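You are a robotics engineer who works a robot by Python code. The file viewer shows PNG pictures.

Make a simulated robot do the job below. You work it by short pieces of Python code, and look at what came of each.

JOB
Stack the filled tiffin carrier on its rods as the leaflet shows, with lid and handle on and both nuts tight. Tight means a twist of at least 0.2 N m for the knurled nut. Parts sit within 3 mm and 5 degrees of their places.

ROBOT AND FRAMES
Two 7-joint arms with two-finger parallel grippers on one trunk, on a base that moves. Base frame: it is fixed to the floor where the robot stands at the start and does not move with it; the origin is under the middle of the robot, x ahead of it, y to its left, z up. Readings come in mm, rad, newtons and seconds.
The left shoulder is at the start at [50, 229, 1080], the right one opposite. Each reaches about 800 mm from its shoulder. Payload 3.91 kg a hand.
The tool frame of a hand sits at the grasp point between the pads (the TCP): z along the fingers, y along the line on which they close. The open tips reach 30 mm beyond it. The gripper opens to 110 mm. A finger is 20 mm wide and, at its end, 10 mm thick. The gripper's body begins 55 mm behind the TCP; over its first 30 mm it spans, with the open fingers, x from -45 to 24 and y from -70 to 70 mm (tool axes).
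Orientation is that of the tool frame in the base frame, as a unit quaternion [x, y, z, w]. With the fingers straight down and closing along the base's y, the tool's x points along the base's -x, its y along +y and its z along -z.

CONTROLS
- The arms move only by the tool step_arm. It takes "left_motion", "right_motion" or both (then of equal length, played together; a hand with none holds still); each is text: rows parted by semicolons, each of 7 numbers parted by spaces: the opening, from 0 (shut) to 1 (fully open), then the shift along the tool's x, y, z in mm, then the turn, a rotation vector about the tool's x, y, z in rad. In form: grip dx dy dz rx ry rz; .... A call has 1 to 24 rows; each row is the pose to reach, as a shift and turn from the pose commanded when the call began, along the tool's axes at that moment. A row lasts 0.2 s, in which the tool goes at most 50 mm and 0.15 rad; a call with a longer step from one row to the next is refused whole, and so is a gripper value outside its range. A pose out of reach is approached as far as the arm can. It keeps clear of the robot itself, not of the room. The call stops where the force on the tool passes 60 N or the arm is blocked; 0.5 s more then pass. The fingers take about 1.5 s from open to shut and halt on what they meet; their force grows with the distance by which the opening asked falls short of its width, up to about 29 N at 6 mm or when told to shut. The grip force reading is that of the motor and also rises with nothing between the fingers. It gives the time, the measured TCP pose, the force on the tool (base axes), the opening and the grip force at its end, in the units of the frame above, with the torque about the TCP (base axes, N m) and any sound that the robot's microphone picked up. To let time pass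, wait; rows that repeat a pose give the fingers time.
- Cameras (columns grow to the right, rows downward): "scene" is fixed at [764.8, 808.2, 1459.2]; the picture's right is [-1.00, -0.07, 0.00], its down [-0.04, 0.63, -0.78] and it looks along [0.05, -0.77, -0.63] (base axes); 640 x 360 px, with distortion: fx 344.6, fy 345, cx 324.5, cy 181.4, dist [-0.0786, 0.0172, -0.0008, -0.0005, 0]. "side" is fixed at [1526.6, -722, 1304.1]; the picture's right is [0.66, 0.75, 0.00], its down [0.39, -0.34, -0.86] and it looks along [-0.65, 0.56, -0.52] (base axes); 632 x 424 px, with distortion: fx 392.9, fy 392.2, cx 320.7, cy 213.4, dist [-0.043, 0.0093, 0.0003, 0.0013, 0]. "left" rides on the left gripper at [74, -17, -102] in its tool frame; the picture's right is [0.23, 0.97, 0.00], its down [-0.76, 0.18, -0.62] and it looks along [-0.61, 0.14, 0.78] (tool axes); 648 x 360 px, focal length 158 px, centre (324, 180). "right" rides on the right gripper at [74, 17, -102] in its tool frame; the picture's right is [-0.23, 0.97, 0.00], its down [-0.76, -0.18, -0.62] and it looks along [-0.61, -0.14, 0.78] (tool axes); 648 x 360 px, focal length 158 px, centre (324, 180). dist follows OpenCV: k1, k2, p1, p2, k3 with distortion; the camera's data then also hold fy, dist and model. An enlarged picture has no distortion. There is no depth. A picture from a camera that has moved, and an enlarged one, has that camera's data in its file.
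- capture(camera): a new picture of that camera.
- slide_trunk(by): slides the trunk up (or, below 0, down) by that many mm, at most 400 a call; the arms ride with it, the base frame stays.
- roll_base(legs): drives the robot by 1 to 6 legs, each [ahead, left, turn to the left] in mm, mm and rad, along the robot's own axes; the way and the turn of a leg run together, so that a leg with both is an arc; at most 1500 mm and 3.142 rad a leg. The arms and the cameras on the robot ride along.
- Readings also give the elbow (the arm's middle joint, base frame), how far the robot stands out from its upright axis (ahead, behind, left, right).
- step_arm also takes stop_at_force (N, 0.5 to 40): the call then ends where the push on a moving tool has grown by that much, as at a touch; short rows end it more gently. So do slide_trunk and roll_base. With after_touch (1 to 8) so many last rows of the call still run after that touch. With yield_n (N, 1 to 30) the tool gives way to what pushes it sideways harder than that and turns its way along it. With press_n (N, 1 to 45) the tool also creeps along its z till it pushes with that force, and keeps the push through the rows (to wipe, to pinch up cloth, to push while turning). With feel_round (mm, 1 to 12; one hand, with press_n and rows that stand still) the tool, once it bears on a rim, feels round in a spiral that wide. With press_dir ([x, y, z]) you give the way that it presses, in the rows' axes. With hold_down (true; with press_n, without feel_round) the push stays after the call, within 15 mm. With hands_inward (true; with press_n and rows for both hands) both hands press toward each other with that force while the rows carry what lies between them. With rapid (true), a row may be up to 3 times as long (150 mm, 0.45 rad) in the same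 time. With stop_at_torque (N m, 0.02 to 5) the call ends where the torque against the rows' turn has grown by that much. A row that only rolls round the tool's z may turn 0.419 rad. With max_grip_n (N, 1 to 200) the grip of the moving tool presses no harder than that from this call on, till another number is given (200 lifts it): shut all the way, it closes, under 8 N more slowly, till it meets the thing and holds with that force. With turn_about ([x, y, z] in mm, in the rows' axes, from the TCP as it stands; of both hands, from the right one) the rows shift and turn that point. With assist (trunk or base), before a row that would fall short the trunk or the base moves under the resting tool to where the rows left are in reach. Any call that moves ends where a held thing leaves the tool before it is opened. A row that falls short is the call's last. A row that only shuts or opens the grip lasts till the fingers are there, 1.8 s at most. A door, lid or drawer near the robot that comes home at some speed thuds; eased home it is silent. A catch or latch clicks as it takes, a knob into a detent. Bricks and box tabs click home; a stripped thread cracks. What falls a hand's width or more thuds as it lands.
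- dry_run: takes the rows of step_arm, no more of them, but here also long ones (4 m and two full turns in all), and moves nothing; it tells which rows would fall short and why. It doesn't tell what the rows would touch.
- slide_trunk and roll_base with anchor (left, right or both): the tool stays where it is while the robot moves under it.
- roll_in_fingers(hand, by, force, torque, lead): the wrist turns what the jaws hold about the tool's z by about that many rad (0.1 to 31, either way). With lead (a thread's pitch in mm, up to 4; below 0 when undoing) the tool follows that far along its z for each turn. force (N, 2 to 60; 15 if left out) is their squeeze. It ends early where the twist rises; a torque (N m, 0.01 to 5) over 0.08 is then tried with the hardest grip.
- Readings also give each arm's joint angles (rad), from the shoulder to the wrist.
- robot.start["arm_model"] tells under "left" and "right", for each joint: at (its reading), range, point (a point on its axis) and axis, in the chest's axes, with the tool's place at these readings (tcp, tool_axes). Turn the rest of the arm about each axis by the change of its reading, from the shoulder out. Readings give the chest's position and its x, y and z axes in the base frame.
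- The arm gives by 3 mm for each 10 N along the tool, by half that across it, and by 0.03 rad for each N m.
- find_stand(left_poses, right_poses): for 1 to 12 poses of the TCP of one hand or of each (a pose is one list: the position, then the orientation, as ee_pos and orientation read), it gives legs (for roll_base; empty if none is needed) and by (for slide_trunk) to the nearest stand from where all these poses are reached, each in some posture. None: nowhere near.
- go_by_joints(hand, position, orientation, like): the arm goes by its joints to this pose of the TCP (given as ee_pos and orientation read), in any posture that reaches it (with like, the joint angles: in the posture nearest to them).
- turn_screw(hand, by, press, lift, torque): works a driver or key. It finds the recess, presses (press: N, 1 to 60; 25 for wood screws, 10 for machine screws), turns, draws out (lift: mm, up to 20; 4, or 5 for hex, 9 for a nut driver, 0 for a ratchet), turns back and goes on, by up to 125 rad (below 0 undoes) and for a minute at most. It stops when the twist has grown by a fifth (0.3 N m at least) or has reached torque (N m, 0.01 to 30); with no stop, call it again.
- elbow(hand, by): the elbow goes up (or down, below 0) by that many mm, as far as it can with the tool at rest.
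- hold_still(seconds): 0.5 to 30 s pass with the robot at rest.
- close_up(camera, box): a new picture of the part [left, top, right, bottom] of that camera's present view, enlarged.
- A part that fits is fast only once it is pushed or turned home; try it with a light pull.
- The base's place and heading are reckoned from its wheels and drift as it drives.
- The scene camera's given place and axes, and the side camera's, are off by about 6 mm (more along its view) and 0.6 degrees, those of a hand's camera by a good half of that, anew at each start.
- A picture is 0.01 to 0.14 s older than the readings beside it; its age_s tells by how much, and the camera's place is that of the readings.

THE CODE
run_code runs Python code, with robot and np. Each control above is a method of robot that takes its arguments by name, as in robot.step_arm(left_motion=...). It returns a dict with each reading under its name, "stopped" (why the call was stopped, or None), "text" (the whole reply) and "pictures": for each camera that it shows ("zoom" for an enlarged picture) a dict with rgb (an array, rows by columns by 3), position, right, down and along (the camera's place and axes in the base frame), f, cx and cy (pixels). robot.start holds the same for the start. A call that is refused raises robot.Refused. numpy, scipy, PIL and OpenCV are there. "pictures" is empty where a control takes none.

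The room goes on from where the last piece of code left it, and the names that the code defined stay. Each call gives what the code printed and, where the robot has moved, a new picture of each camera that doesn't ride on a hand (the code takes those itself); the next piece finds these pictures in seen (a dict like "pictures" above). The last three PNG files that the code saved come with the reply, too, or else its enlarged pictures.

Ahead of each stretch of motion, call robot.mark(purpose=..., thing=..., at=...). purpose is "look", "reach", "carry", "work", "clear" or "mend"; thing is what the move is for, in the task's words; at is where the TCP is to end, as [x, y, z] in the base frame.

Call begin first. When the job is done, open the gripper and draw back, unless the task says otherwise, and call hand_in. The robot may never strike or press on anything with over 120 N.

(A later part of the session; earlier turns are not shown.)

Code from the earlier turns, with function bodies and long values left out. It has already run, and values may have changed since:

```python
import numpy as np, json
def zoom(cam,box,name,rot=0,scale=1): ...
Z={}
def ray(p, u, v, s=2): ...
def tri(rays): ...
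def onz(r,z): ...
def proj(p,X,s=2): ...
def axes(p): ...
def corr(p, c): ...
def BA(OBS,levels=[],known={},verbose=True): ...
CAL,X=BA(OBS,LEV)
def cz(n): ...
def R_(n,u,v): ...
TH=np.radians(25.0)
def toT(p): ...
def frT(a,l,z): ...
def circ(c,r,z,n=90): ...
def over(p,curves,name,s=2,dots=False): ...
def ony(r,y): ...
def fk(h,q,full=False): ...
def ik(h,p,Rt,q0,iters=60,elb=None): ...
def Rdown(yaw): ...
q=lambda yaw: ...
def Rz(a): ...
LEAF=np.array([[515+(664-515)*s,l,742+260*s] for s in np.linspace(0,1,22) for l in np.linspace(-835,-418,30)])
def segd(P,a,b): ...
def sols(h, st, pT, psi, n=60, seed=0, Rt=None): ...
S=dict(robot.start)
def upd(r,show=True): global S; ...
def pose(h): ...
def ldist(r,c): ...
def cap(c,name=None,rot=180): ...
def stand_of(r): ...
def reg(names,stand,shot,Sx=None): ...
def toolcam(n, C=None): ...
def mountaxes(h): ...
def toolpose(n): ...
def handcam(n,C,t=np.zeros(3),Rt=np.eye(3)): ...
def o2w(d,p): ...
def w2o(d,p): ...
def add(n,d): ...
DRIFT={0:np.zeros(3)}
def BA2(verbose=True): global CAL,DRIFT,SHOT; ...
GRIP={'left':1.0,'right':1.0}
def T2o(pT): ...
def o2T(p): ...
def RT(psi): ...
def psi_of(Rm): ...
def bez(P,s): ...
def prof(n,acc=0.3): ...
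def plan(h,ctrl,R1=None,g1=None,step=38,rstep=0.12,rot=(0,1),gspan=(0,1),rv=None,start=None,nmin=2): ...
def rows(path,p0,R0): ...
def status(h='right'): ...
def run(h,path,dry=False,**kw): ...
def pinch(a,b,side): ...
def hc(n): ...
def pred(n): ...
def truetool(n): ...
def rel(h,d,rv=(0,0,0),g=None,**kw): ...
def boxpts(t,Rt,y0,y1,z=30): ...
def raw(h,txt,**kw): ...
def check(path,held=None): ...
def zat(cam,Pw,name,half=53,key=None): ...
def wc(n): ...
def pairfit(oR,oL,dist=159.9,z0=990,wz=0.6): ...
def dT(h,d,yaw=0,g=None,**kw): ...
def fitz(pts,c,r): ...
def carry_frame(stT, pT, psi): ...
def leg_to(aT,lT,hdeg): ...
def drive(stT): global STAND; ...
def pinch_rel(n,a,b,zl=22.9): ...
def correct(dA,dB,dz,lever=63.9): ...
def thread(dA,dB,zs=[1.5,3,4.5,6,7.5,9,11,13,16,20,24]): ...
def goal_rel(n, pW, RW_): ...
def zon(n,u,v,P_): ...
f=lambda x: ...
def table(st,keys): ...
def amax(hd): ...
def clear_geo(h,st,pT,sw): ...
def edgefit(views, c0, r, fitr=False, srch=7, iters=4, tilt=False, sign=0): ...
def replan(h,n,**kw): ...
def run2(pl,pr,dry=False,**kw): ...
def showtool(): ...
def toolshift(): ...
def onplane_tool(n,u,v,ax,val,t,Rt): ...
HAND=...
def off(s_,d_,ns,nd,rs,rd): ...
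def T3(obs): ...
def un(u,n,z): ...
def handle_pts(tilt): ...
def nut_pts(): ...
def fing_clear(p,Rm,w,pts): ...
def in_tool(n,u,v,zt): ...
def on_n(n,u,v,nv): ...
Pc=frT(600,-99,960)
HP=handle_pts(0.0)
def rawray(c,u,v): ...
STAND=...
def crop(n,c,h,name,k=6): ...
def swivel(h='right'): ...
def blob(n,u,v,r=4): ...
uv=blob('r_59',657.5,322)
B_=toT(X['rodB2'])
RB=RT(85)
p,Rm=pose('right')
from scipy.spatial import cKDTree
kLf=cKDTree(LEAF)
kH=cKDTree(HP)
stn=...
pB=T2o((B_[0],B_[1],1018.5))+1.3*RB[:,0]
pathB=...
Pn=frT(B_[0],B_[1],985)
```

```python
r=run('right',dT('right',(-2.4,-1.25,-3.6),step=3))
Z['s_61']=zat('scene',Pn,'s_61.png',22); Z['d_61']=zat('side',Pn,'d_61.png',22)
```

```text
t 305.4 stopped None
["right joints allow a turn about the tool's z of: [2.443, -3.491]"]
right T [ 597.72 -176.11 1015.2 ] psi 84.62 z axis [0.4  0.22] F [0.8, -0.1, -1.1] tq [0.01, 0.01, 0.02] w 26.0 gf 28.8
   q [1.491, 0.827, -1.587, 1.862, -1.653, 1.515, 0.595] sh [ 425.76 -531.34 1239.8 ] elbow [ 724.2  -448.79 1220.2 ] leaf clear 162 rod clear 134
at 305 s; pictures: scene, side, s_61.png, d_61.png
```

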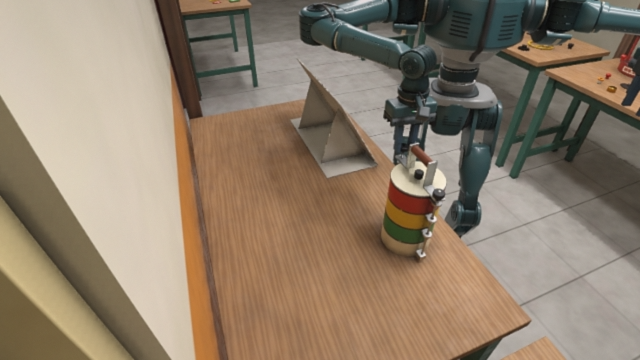

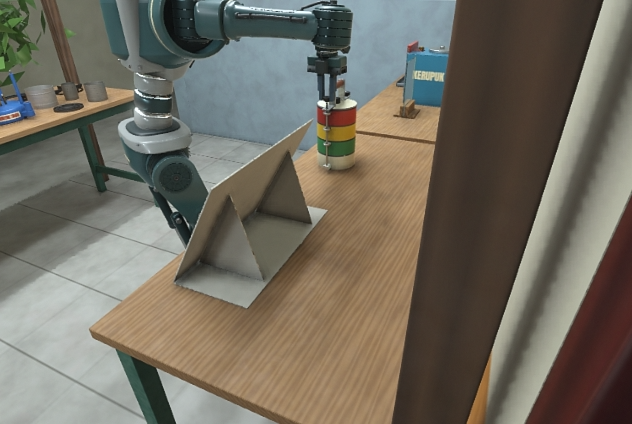

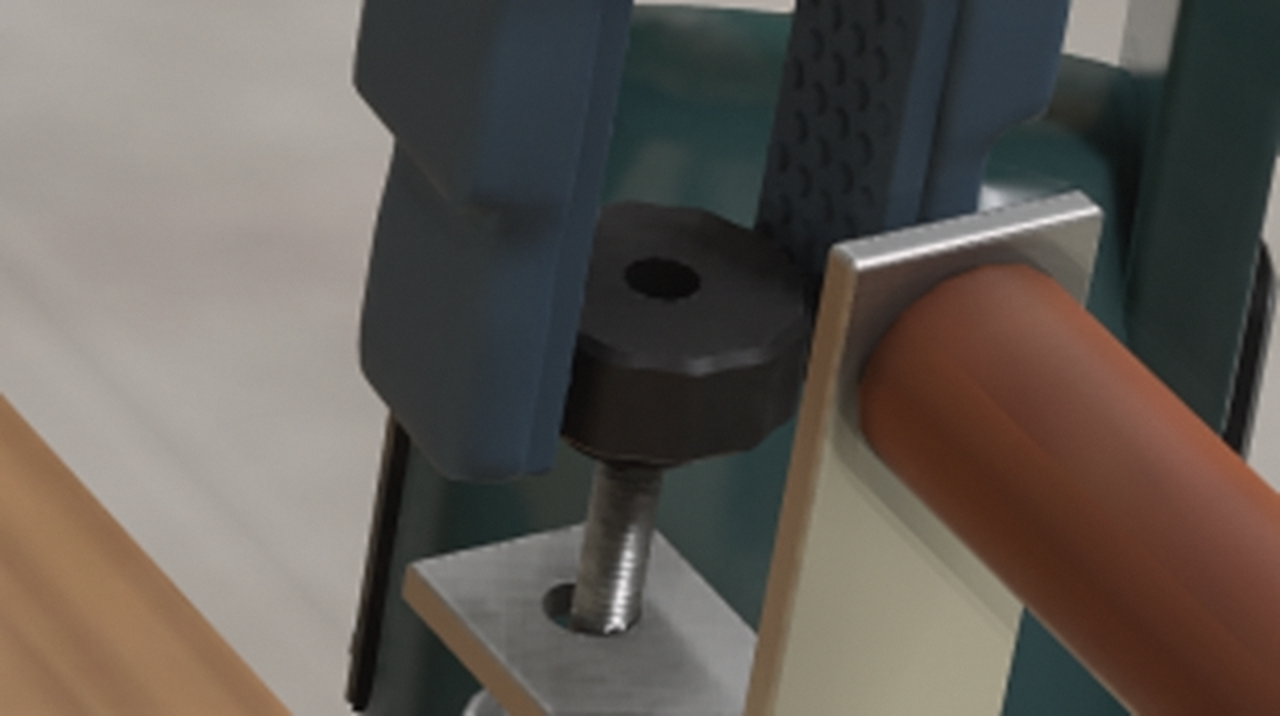

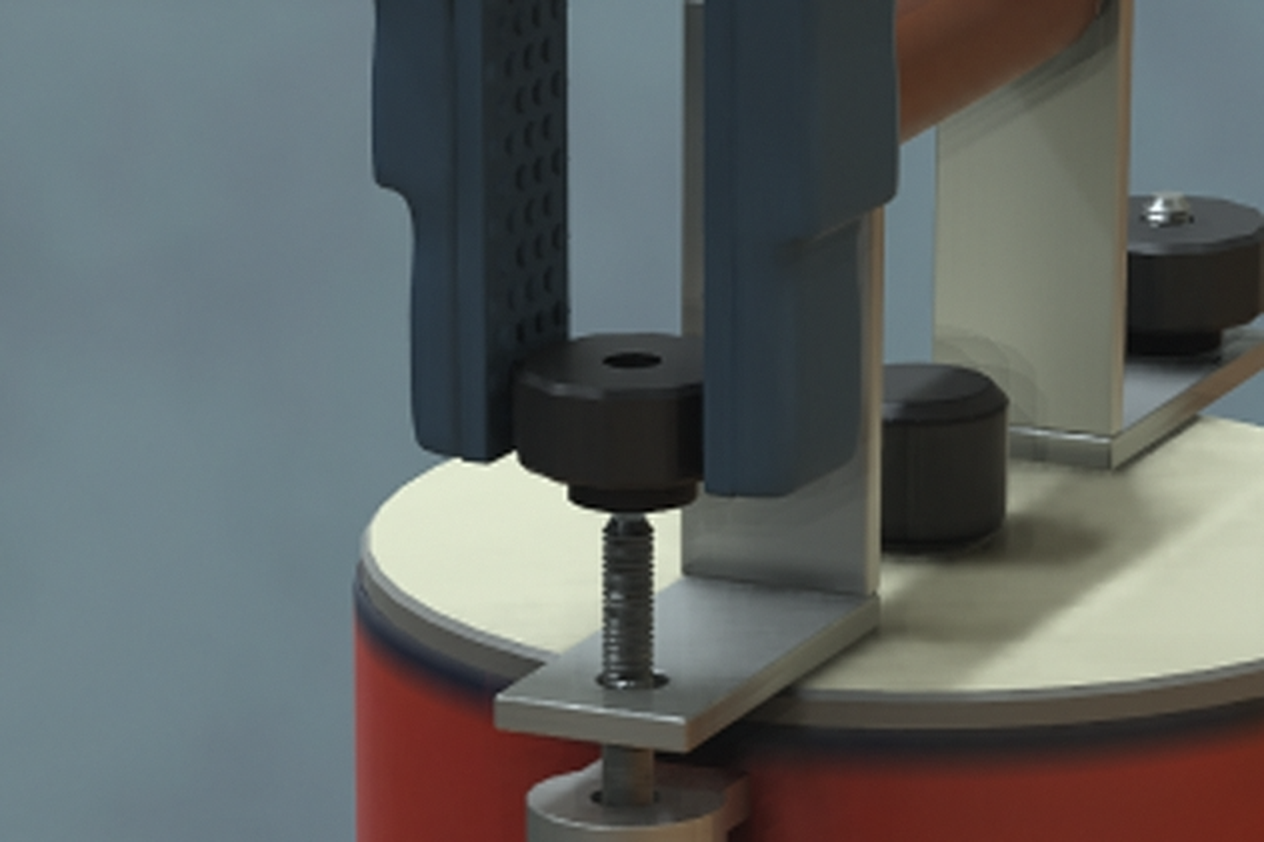

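```python
d1=off('s_61','d_61',(662,277),(632,360),(606,616),(628,680))
cx,cy=-d1[0],-d1[1]-0.1
if np.hypot(cx,cy)<1.2:
    p0,R0=pose('right'); f=lambda dz:p0+Rz(-DRIFT[STAND][2])@frT(cx,cy,dz)
    path=[(f(dz),R0,0) for dz in (-1,-3,-5.5,-8,-10.5,-13,-15,-16.5,-17.7,-18.7,-19.7)]
    r=run('right',path,stop_at_force=4)
    Z['s_62']=zat('scene',Pn,'s_62.png',22); Z['d_62']=zat('side',Pn,'d_62.png',22)
```

```text
nut [ 599.17 -177.39  992.81] [0.1, 0.1] rod [ 598.77 -177.43  956.88] [0.1, 0.1] diff [ 0.4   0.05 35.93]
t 308.2 stopped stopped in row 11 (right hand): the force on the tool changed by as much as was asked; the commanded pose now lies on the row's line, as far along as the tool got
["right joints allow a turn about the tool's z of: [2.443, -3.491]", "stopped in row 11 (right hand): the force on the tool changed by as much as was asked; the commanded pose now lies on the row's line, as far along as the tool got"]
right T [ 598.15 -177.39  997.1 ] psi 84.62 z axis [0.24 0.27] F [-0.3, 0.5, 0.8] tq [-0.03, 0.05, 0.0] w 26.0 gf 29.2
   q [1.459, 0.826, -1.6, 1.857, -1.681, 1.485, 0.597] sh [ 425.72 -531.43 1239.8 ] elbow [ 723.57 -448.74 1214.7 ] leaf clear 157 rod clear 117
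at 308 s; pictures: scene, side, s_62.png, d_62.png
```

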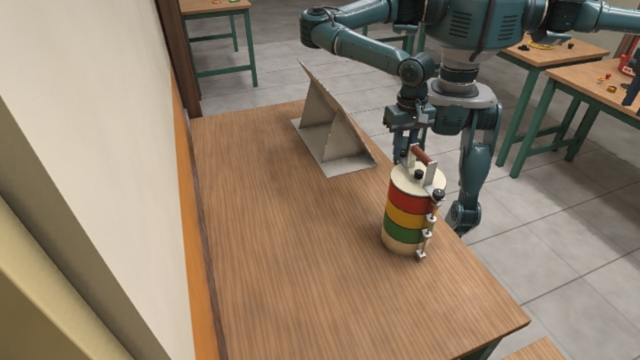

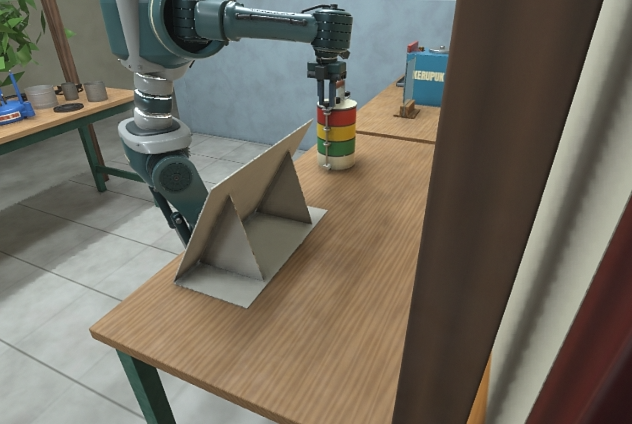

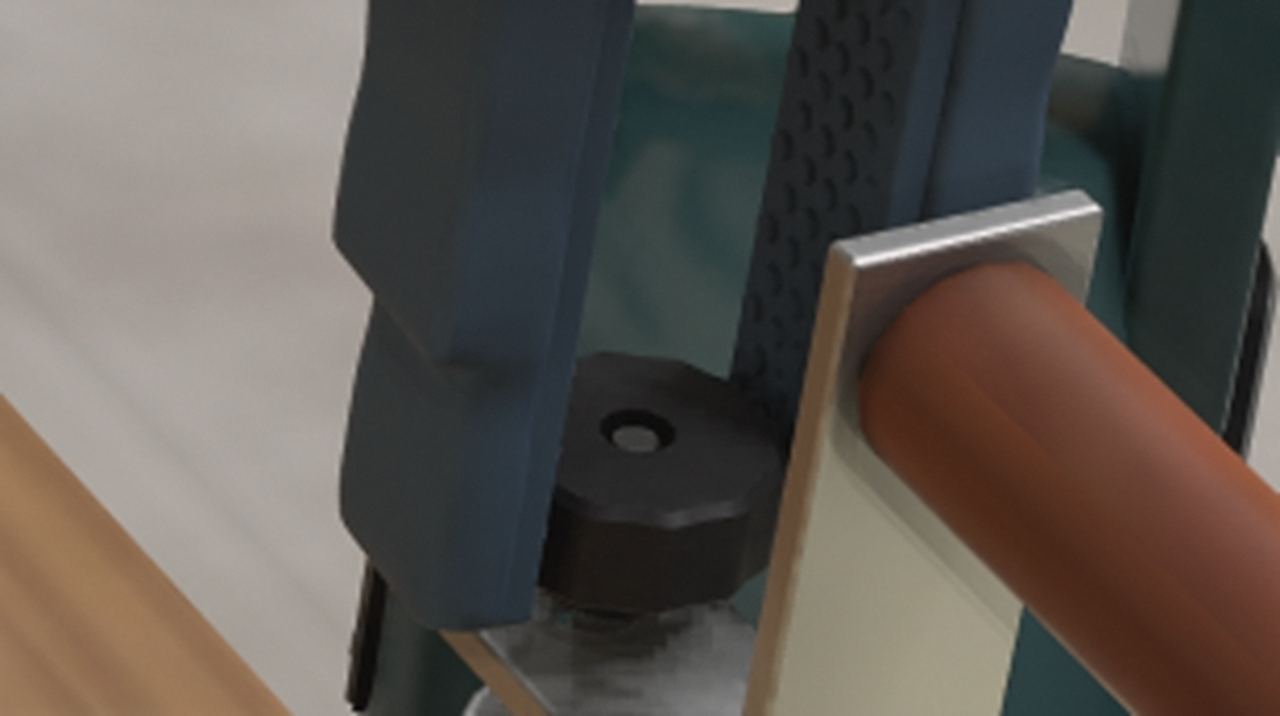

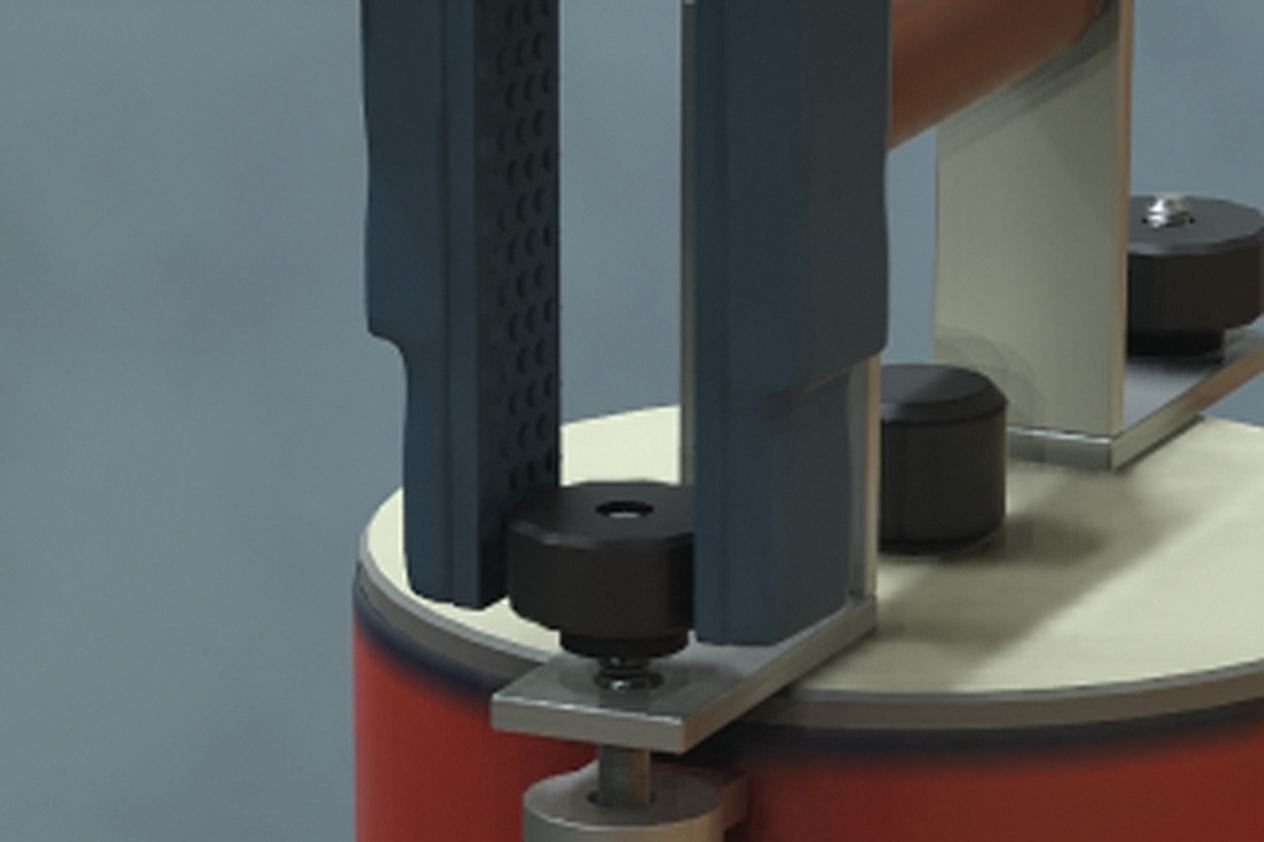

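```python
def ramp(tot,vmax=0.41,acc=0.14):
    for n in range(2,60):
        v=np.minimum(vmax,np.minimum(acc*np.arange(1,n+1),acc*1.3*np.arange(n,0,-1)))
        if v.sum()>=abs(tot): return np.cumsum(v)*tot/v.sum()
def quiet(h,txt,**kw):
    r=upd(robot.step_arm(**{h+'_motion':txt},**kw),False); GRIP[h]=float(txt.split(';')[-1].split()[0])
    print('t',r['t'],'T',o2T(pose(h)[0]),'j7 %.3f'%S[h+'_joint angles'][6],'F',S[h+'_contact_force'],'tq',S[h+'_wrist_torque'],'w',S[h+'_gripper_width'],'gf',S[h+'_gripper_force'],r['stopped'] or '',[l for l in r['text'].split('\n') if 'sound' in l or 'heard' in l or 'click' in l or 'crack' in l]); return r
j7=lambda h='right':S[h+'_joint angles'][6]
robot.mark(purpose='work',thing='second knurled nut: run it down the rod',at=[float(v) for v in T2o((B_[0],B_[1],993.5))])
tot=2.88-j7(); a=ramp(tot)
try: r=quiet('right','; '.join(f'0 0 0 {0.4+x/6.283:.3f} 0 0 {x:.4f}' for x in a),stop_at_torque=0.12); LEADOK=True
except robot.Refused as e:
    print(e); LEADOK=False
turned=tot if LEADOK else 0
Z['d_63']=zat('side',Pn,'d_63.png',22); Z['s_63']=zat('scene',Pn,'s_63.png',22)
```

```text
t 310.1 T [ 598.23 -177.21  997.2 ] j7 2.869 F [3.0, -1.5, 0.4] tq [-0.22, 0.0, 0.05] w 26.0 gf 29.0  []
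at 310 s; pictures: scene, side, d_63.png, s_63.png
```

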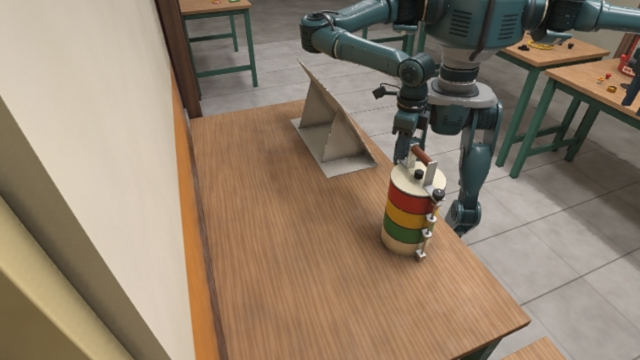

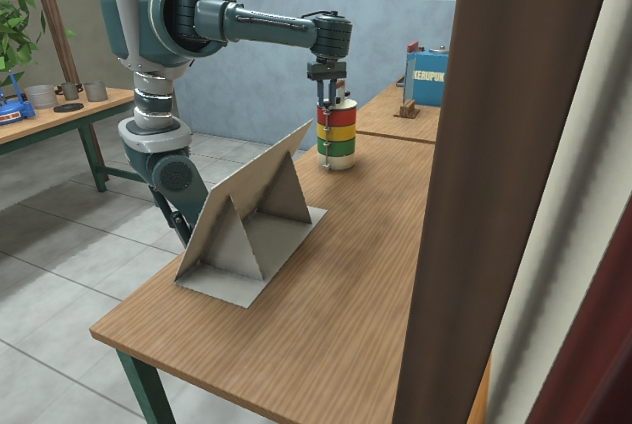

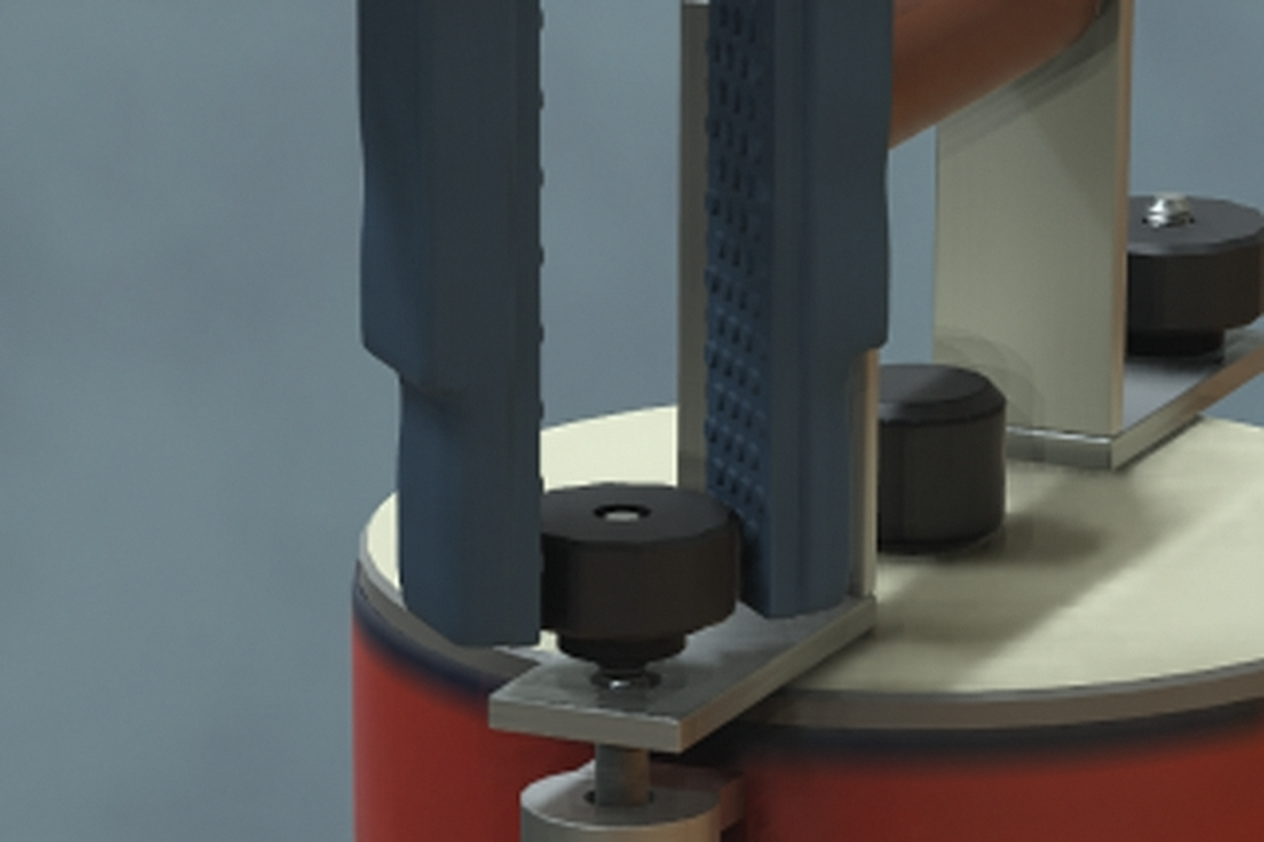

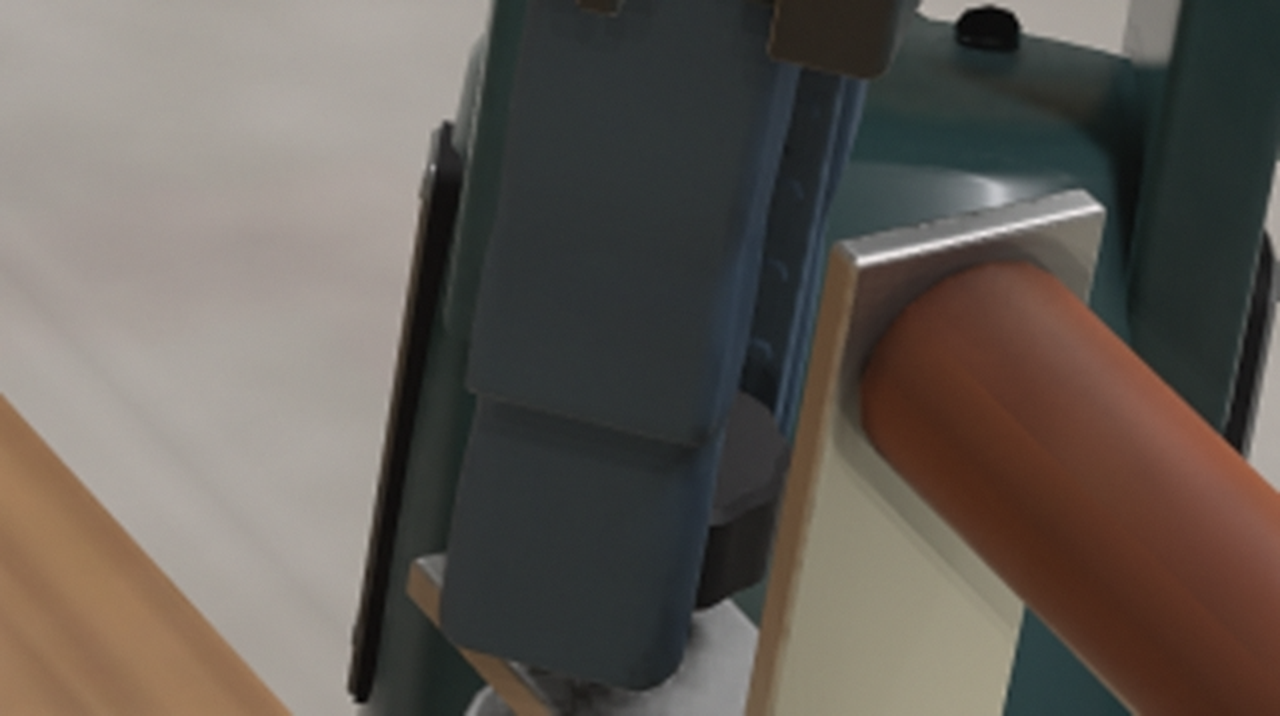

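```python
def back_stroke(dT_=(0,0,0),to=-2.85,g=0.295):
    p,Rm=pose('right'); d=Rm.T@(Rz(-DRIFT[STAND][2])@frT(*dT_)); a=ramp(to-j7()); n=len(a)
    return quiet('right',f'{g} 0 0 0 0 0 0; '+'; '.join(f'{g} {d[0]*(i+1)/n:.3f} {d[1]*(i+1)/n:.3f} {d[2]*(i+1)/n:.3f} 0 0 {x:.4f}' for i,x in enumerate(a)),stop_at_torque=0.25)
def fwd_stroke(tot=None,g=0.21,vmax=0.41,tq=0.12,acc=0.14):
    global turned
    q0=j7(); tot=tot or 2.87-q0; a=ramp(tot,vmax,acc)
    r=quiet('right',f'{g} 0 0 0 0 0 0; '+'; '.join(f'{g} 0 0 {x/6.283:.3f} 0 0 {x:.4f}' for x in a),stop_at_torque=tq); turned+=j7()-q0; print('turned %.2f'%turned); return r
r=back_stroke((0.4,-0.6,0))
for k in range(3):
    if r['stopped']: break
    r=fwd_stroke()
    Z['d_64']=zat('side',Pn,f'd_64_{k}.png',22)
    if r['stopped'] or k==2 or np.linalg.norm(S['right_contact_force'])>6: break
    r=back_stroke()
```

```text
t 314.1 T [ 598.87 -176.73  997.  ] j7 -2.843 F [-0.1, 0.0, -0.9] tq [-0.01, -0.02, -0.02] w 32.6 gf 0.0  []
t 318.1 T [ 598.42 -176.52  995.7 ] j7 2.862 F [2.0, -2.8, -0.5] tq [-0.14, 0.02, 0.05] w 25.8 gf 14.1  []
turned 7.99
t 322.1 T [ 598.86 -177.26  995.3 ] j7 -2.847 F [-0.1, -0.1, 0.9] tq [-0.03, 0.02, -0.01] w 31.9 gf 0.1  []
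t 326.3 T [ 598.28 -176.58  994.3 ] j7 2.871 F [0.1, -0.7, 0.1] tq [-0.03, -0.03, 0.03] w 26.0 gf 13.6  []
turned 13.71
t 330.4 T [ 598.94 -176.32  995.8 ] j7 -2.848 F [0.4, 0.9, 0.3] tq [0.01, 0.01, 0.01] w 32.8 gf 0.1  []
t 334.4 T [ 598.86 -178.25  994.4 ] j7 2.862 F [0.6, -2.7, -0.3] tq [0.07, -0.01, 0.08] w 25.7 gf 10.8  []
turned 19.42
at 334 s; pictures: scene, side, d_64_0.png, d_64_1.png, d_64_2.png
```

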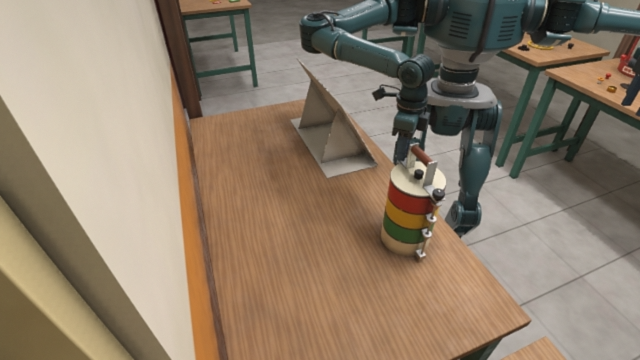

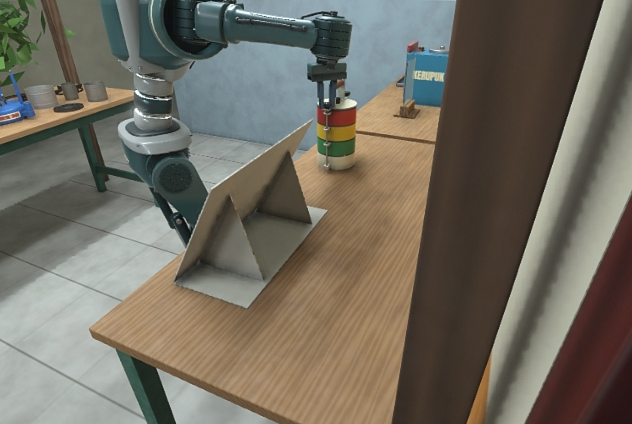

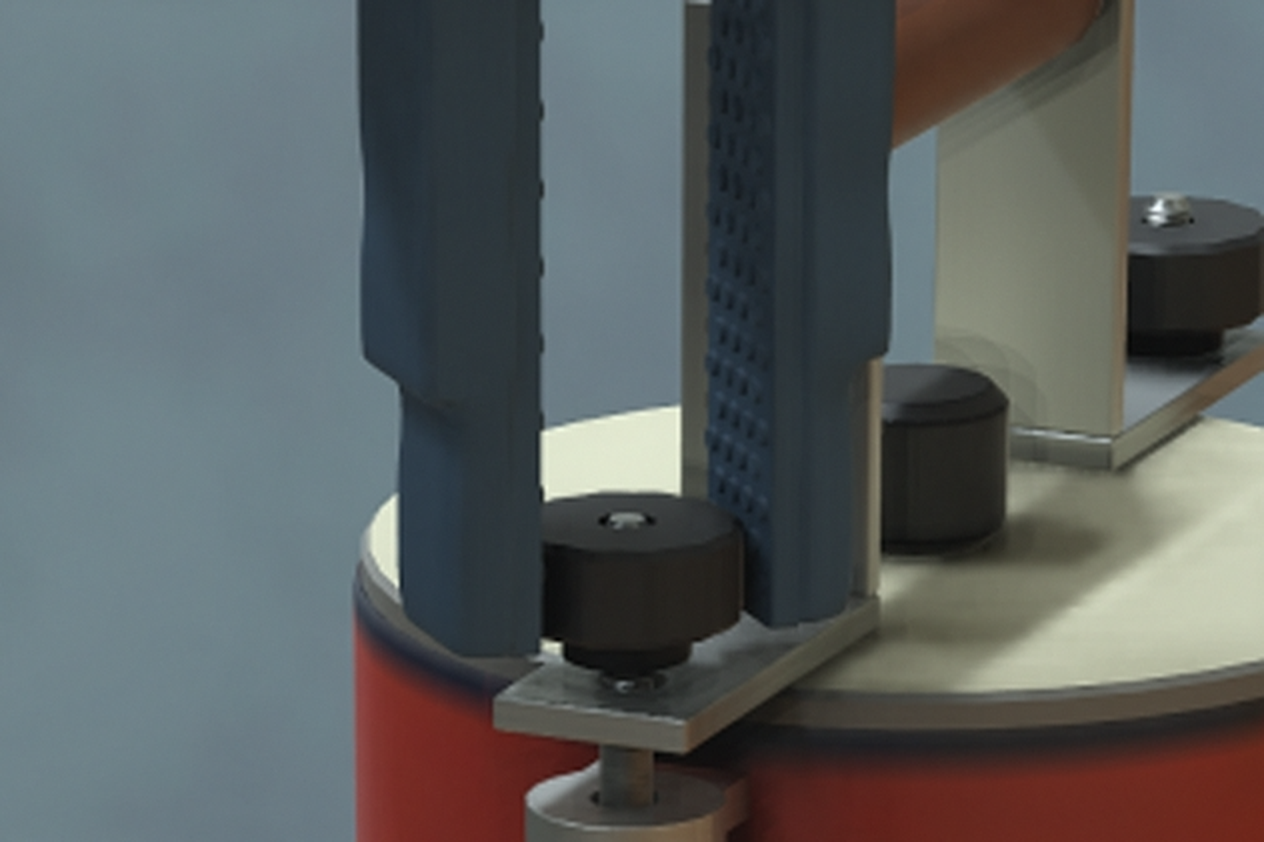

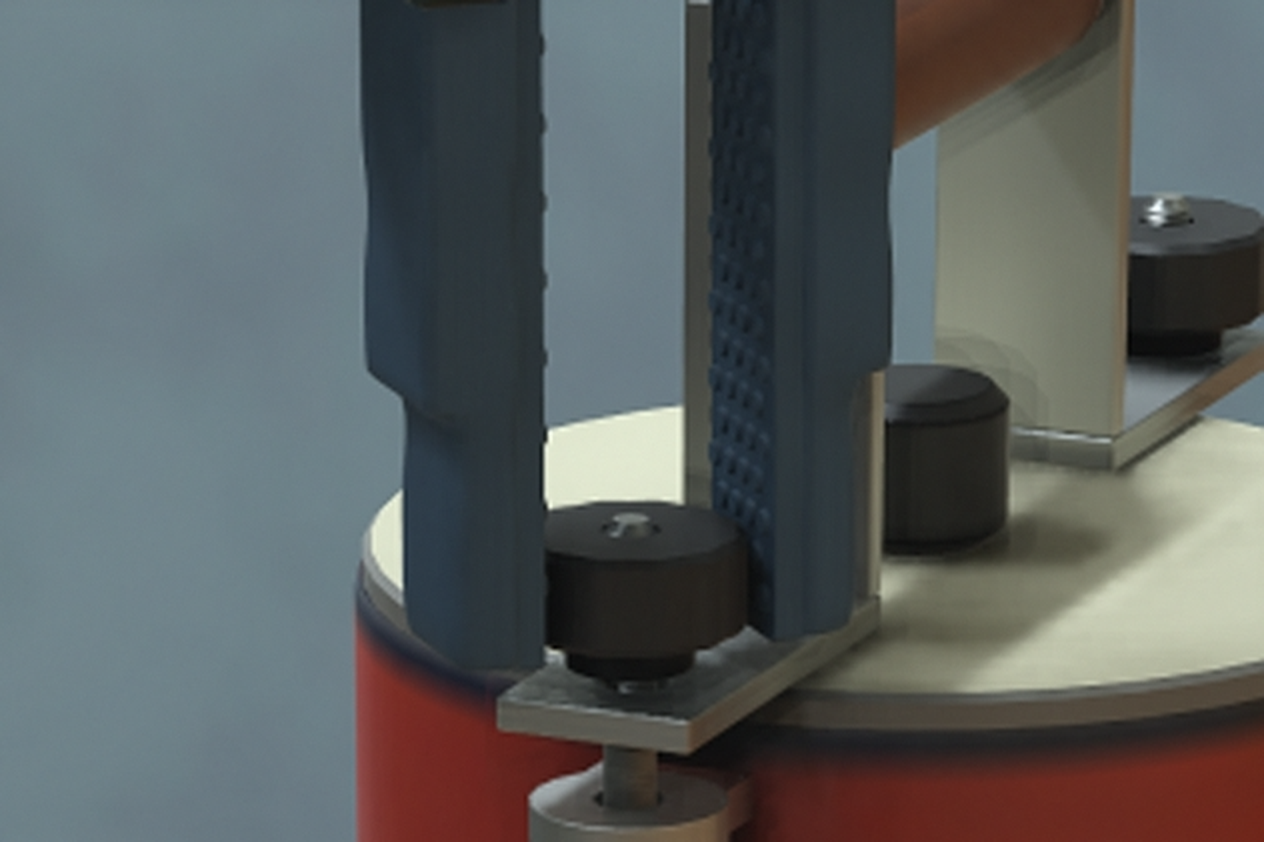

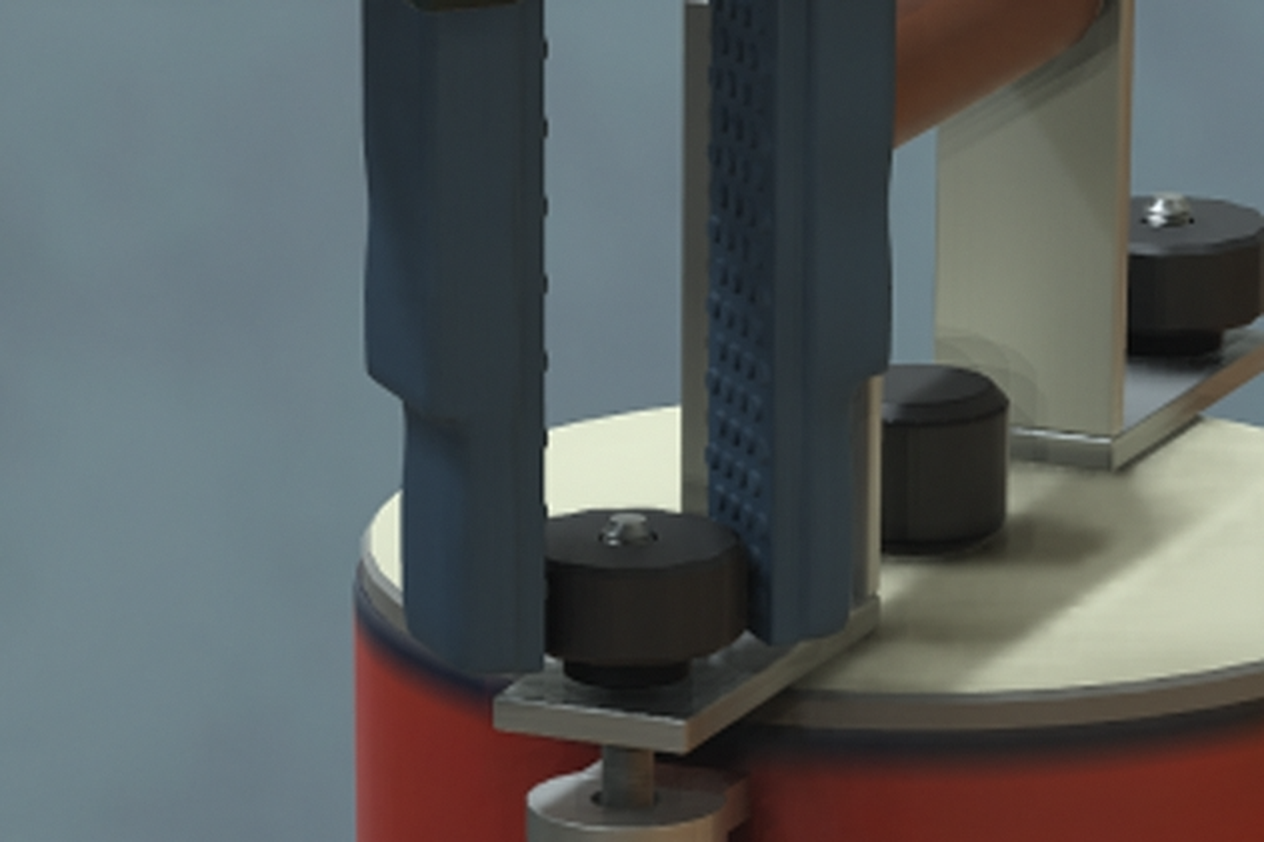

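```python
r=back_stroke((0.2,-0.3,0))
if not r['stopped']:
    r=fwd_stroke(vmax=0.27,tq=0.16)
    print(r['text'].split('\n')[-3:])
Z['d_65']=zat('side',Pn,'d_65.png',22); Z['s_65']=zat('scene',Pc,'s_65.png',53)
```

```text
t 338.4 T [ 598.69 -176.65  994.1 ] j7 -2.838 F [0.1, 0.1, 0.7] tq [0.0, 0.0, 0.01] w 32.7 gf 0.0  []
t 344.1 T [ 597.71 -177.64  992.2 ] j7 2.862 F [-0.1, -0.2, 0.4] tq [0.02, 0.01, 0.03] w 25.8 gf 11.1  []
turned 25.12
['chest position: [377.7, -330.4, 1238.7]', 'chest axes: [[0.1235, 0.9923, -0.0002], [-0.9923, 0.1235, 0.0], [0.0001, 0.0002, 1.0]]', 'stops so far: 2']
at 344 s; pictures: scene, side, d_65.png, s_65.png
```

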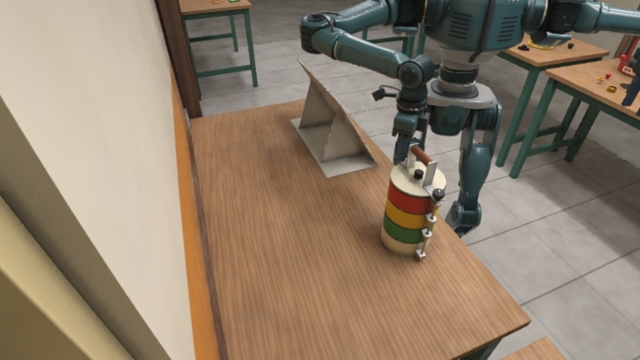

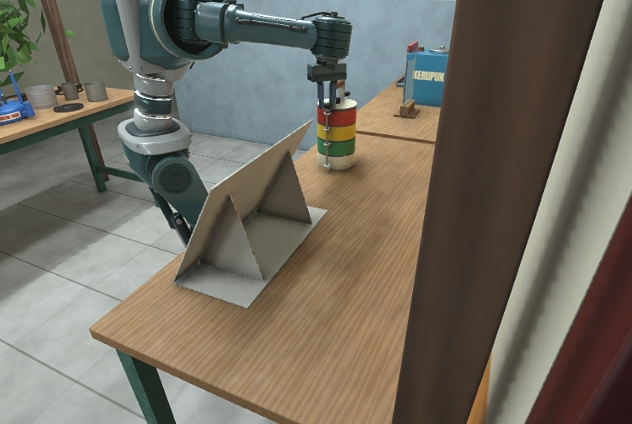

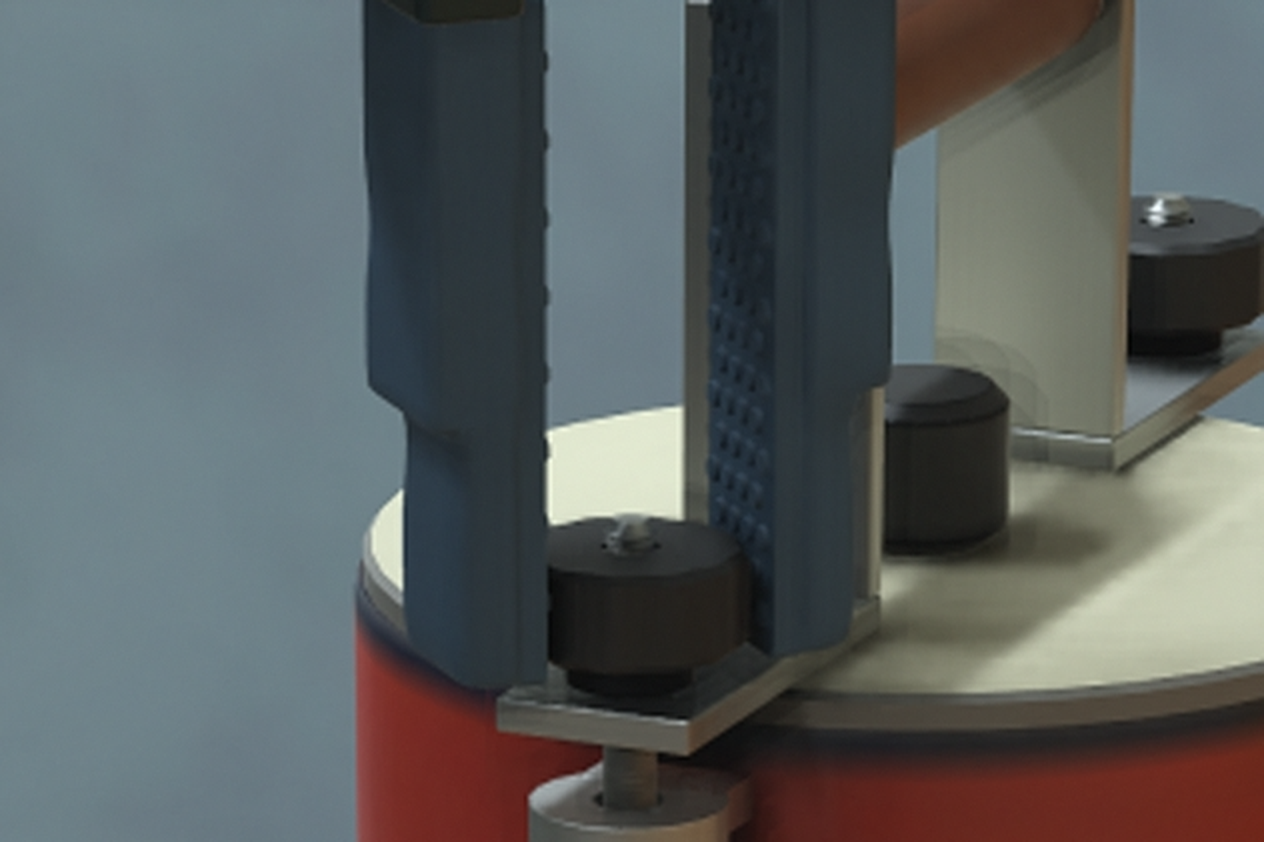

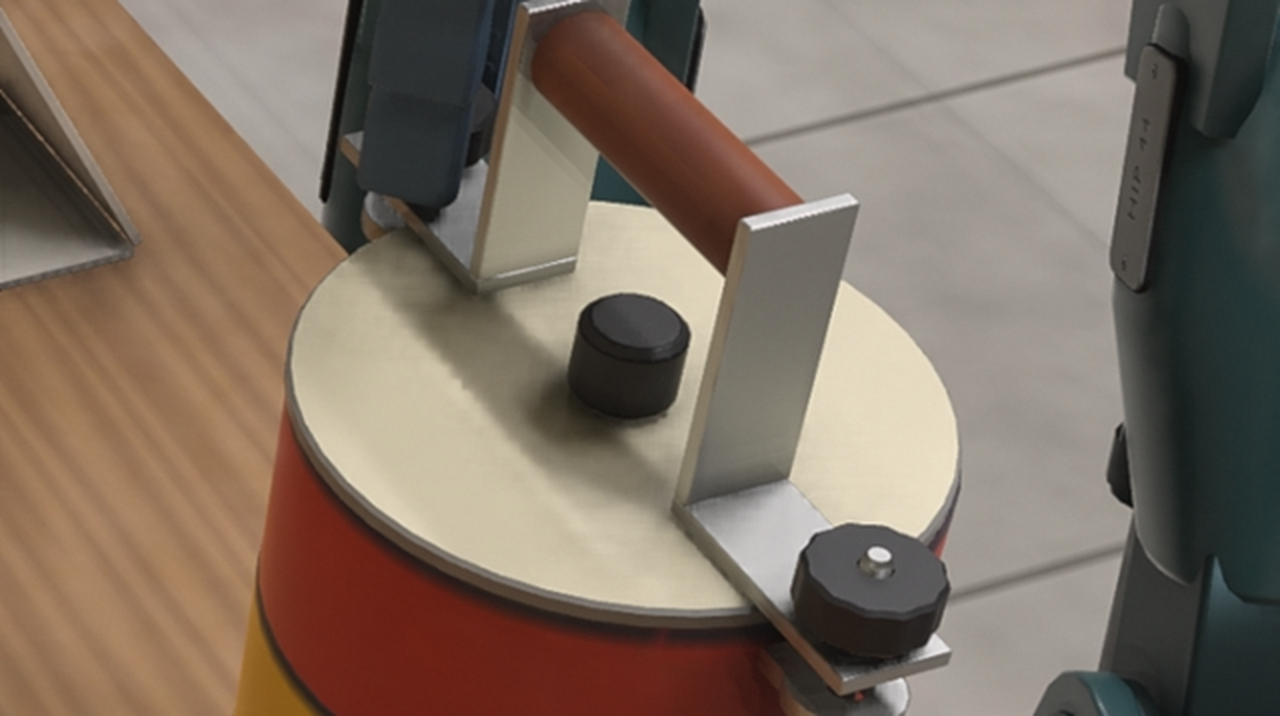

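```python
robot.mark(purpose='work',thing='second knurled nut: tighten',at=[float(v) for v in pose('right')[0]])
r=back_stroke((0,0,0),to=-0.9)
if not r['stopped']:
    r=fwd_stroke(tot=3.0,g=0.2,vmax=0.14,tq=0.12,acc=0.1)
Z['d_66']=zat('side',Pn,'d_66.png',22); Z['s_66']=zat('scene',Pc,'s_66.png',53)
```

```text
t 347.8 T [ 598.09 -178.02  992.2 ] j7 -0.892 F [1.0, 0.4, -0.1] tq [-0.01, 0.0, 0.0] w 32.6 gf 0.1  []
t 350.2 T [ 598.68 -178.17  993.4 ] j7 -0.468 F [-0.1, -0.8, -0.6] tq [-0.02, -0.02, -0.1] w 25.5 gf 16.4 stopped in row 5 (right hand): the torque grew by the amount asked; the commanded pose is now the measured one []
turned 25.54
at 350 s; pictures: scene, side, d_66.png, s_66.png
```

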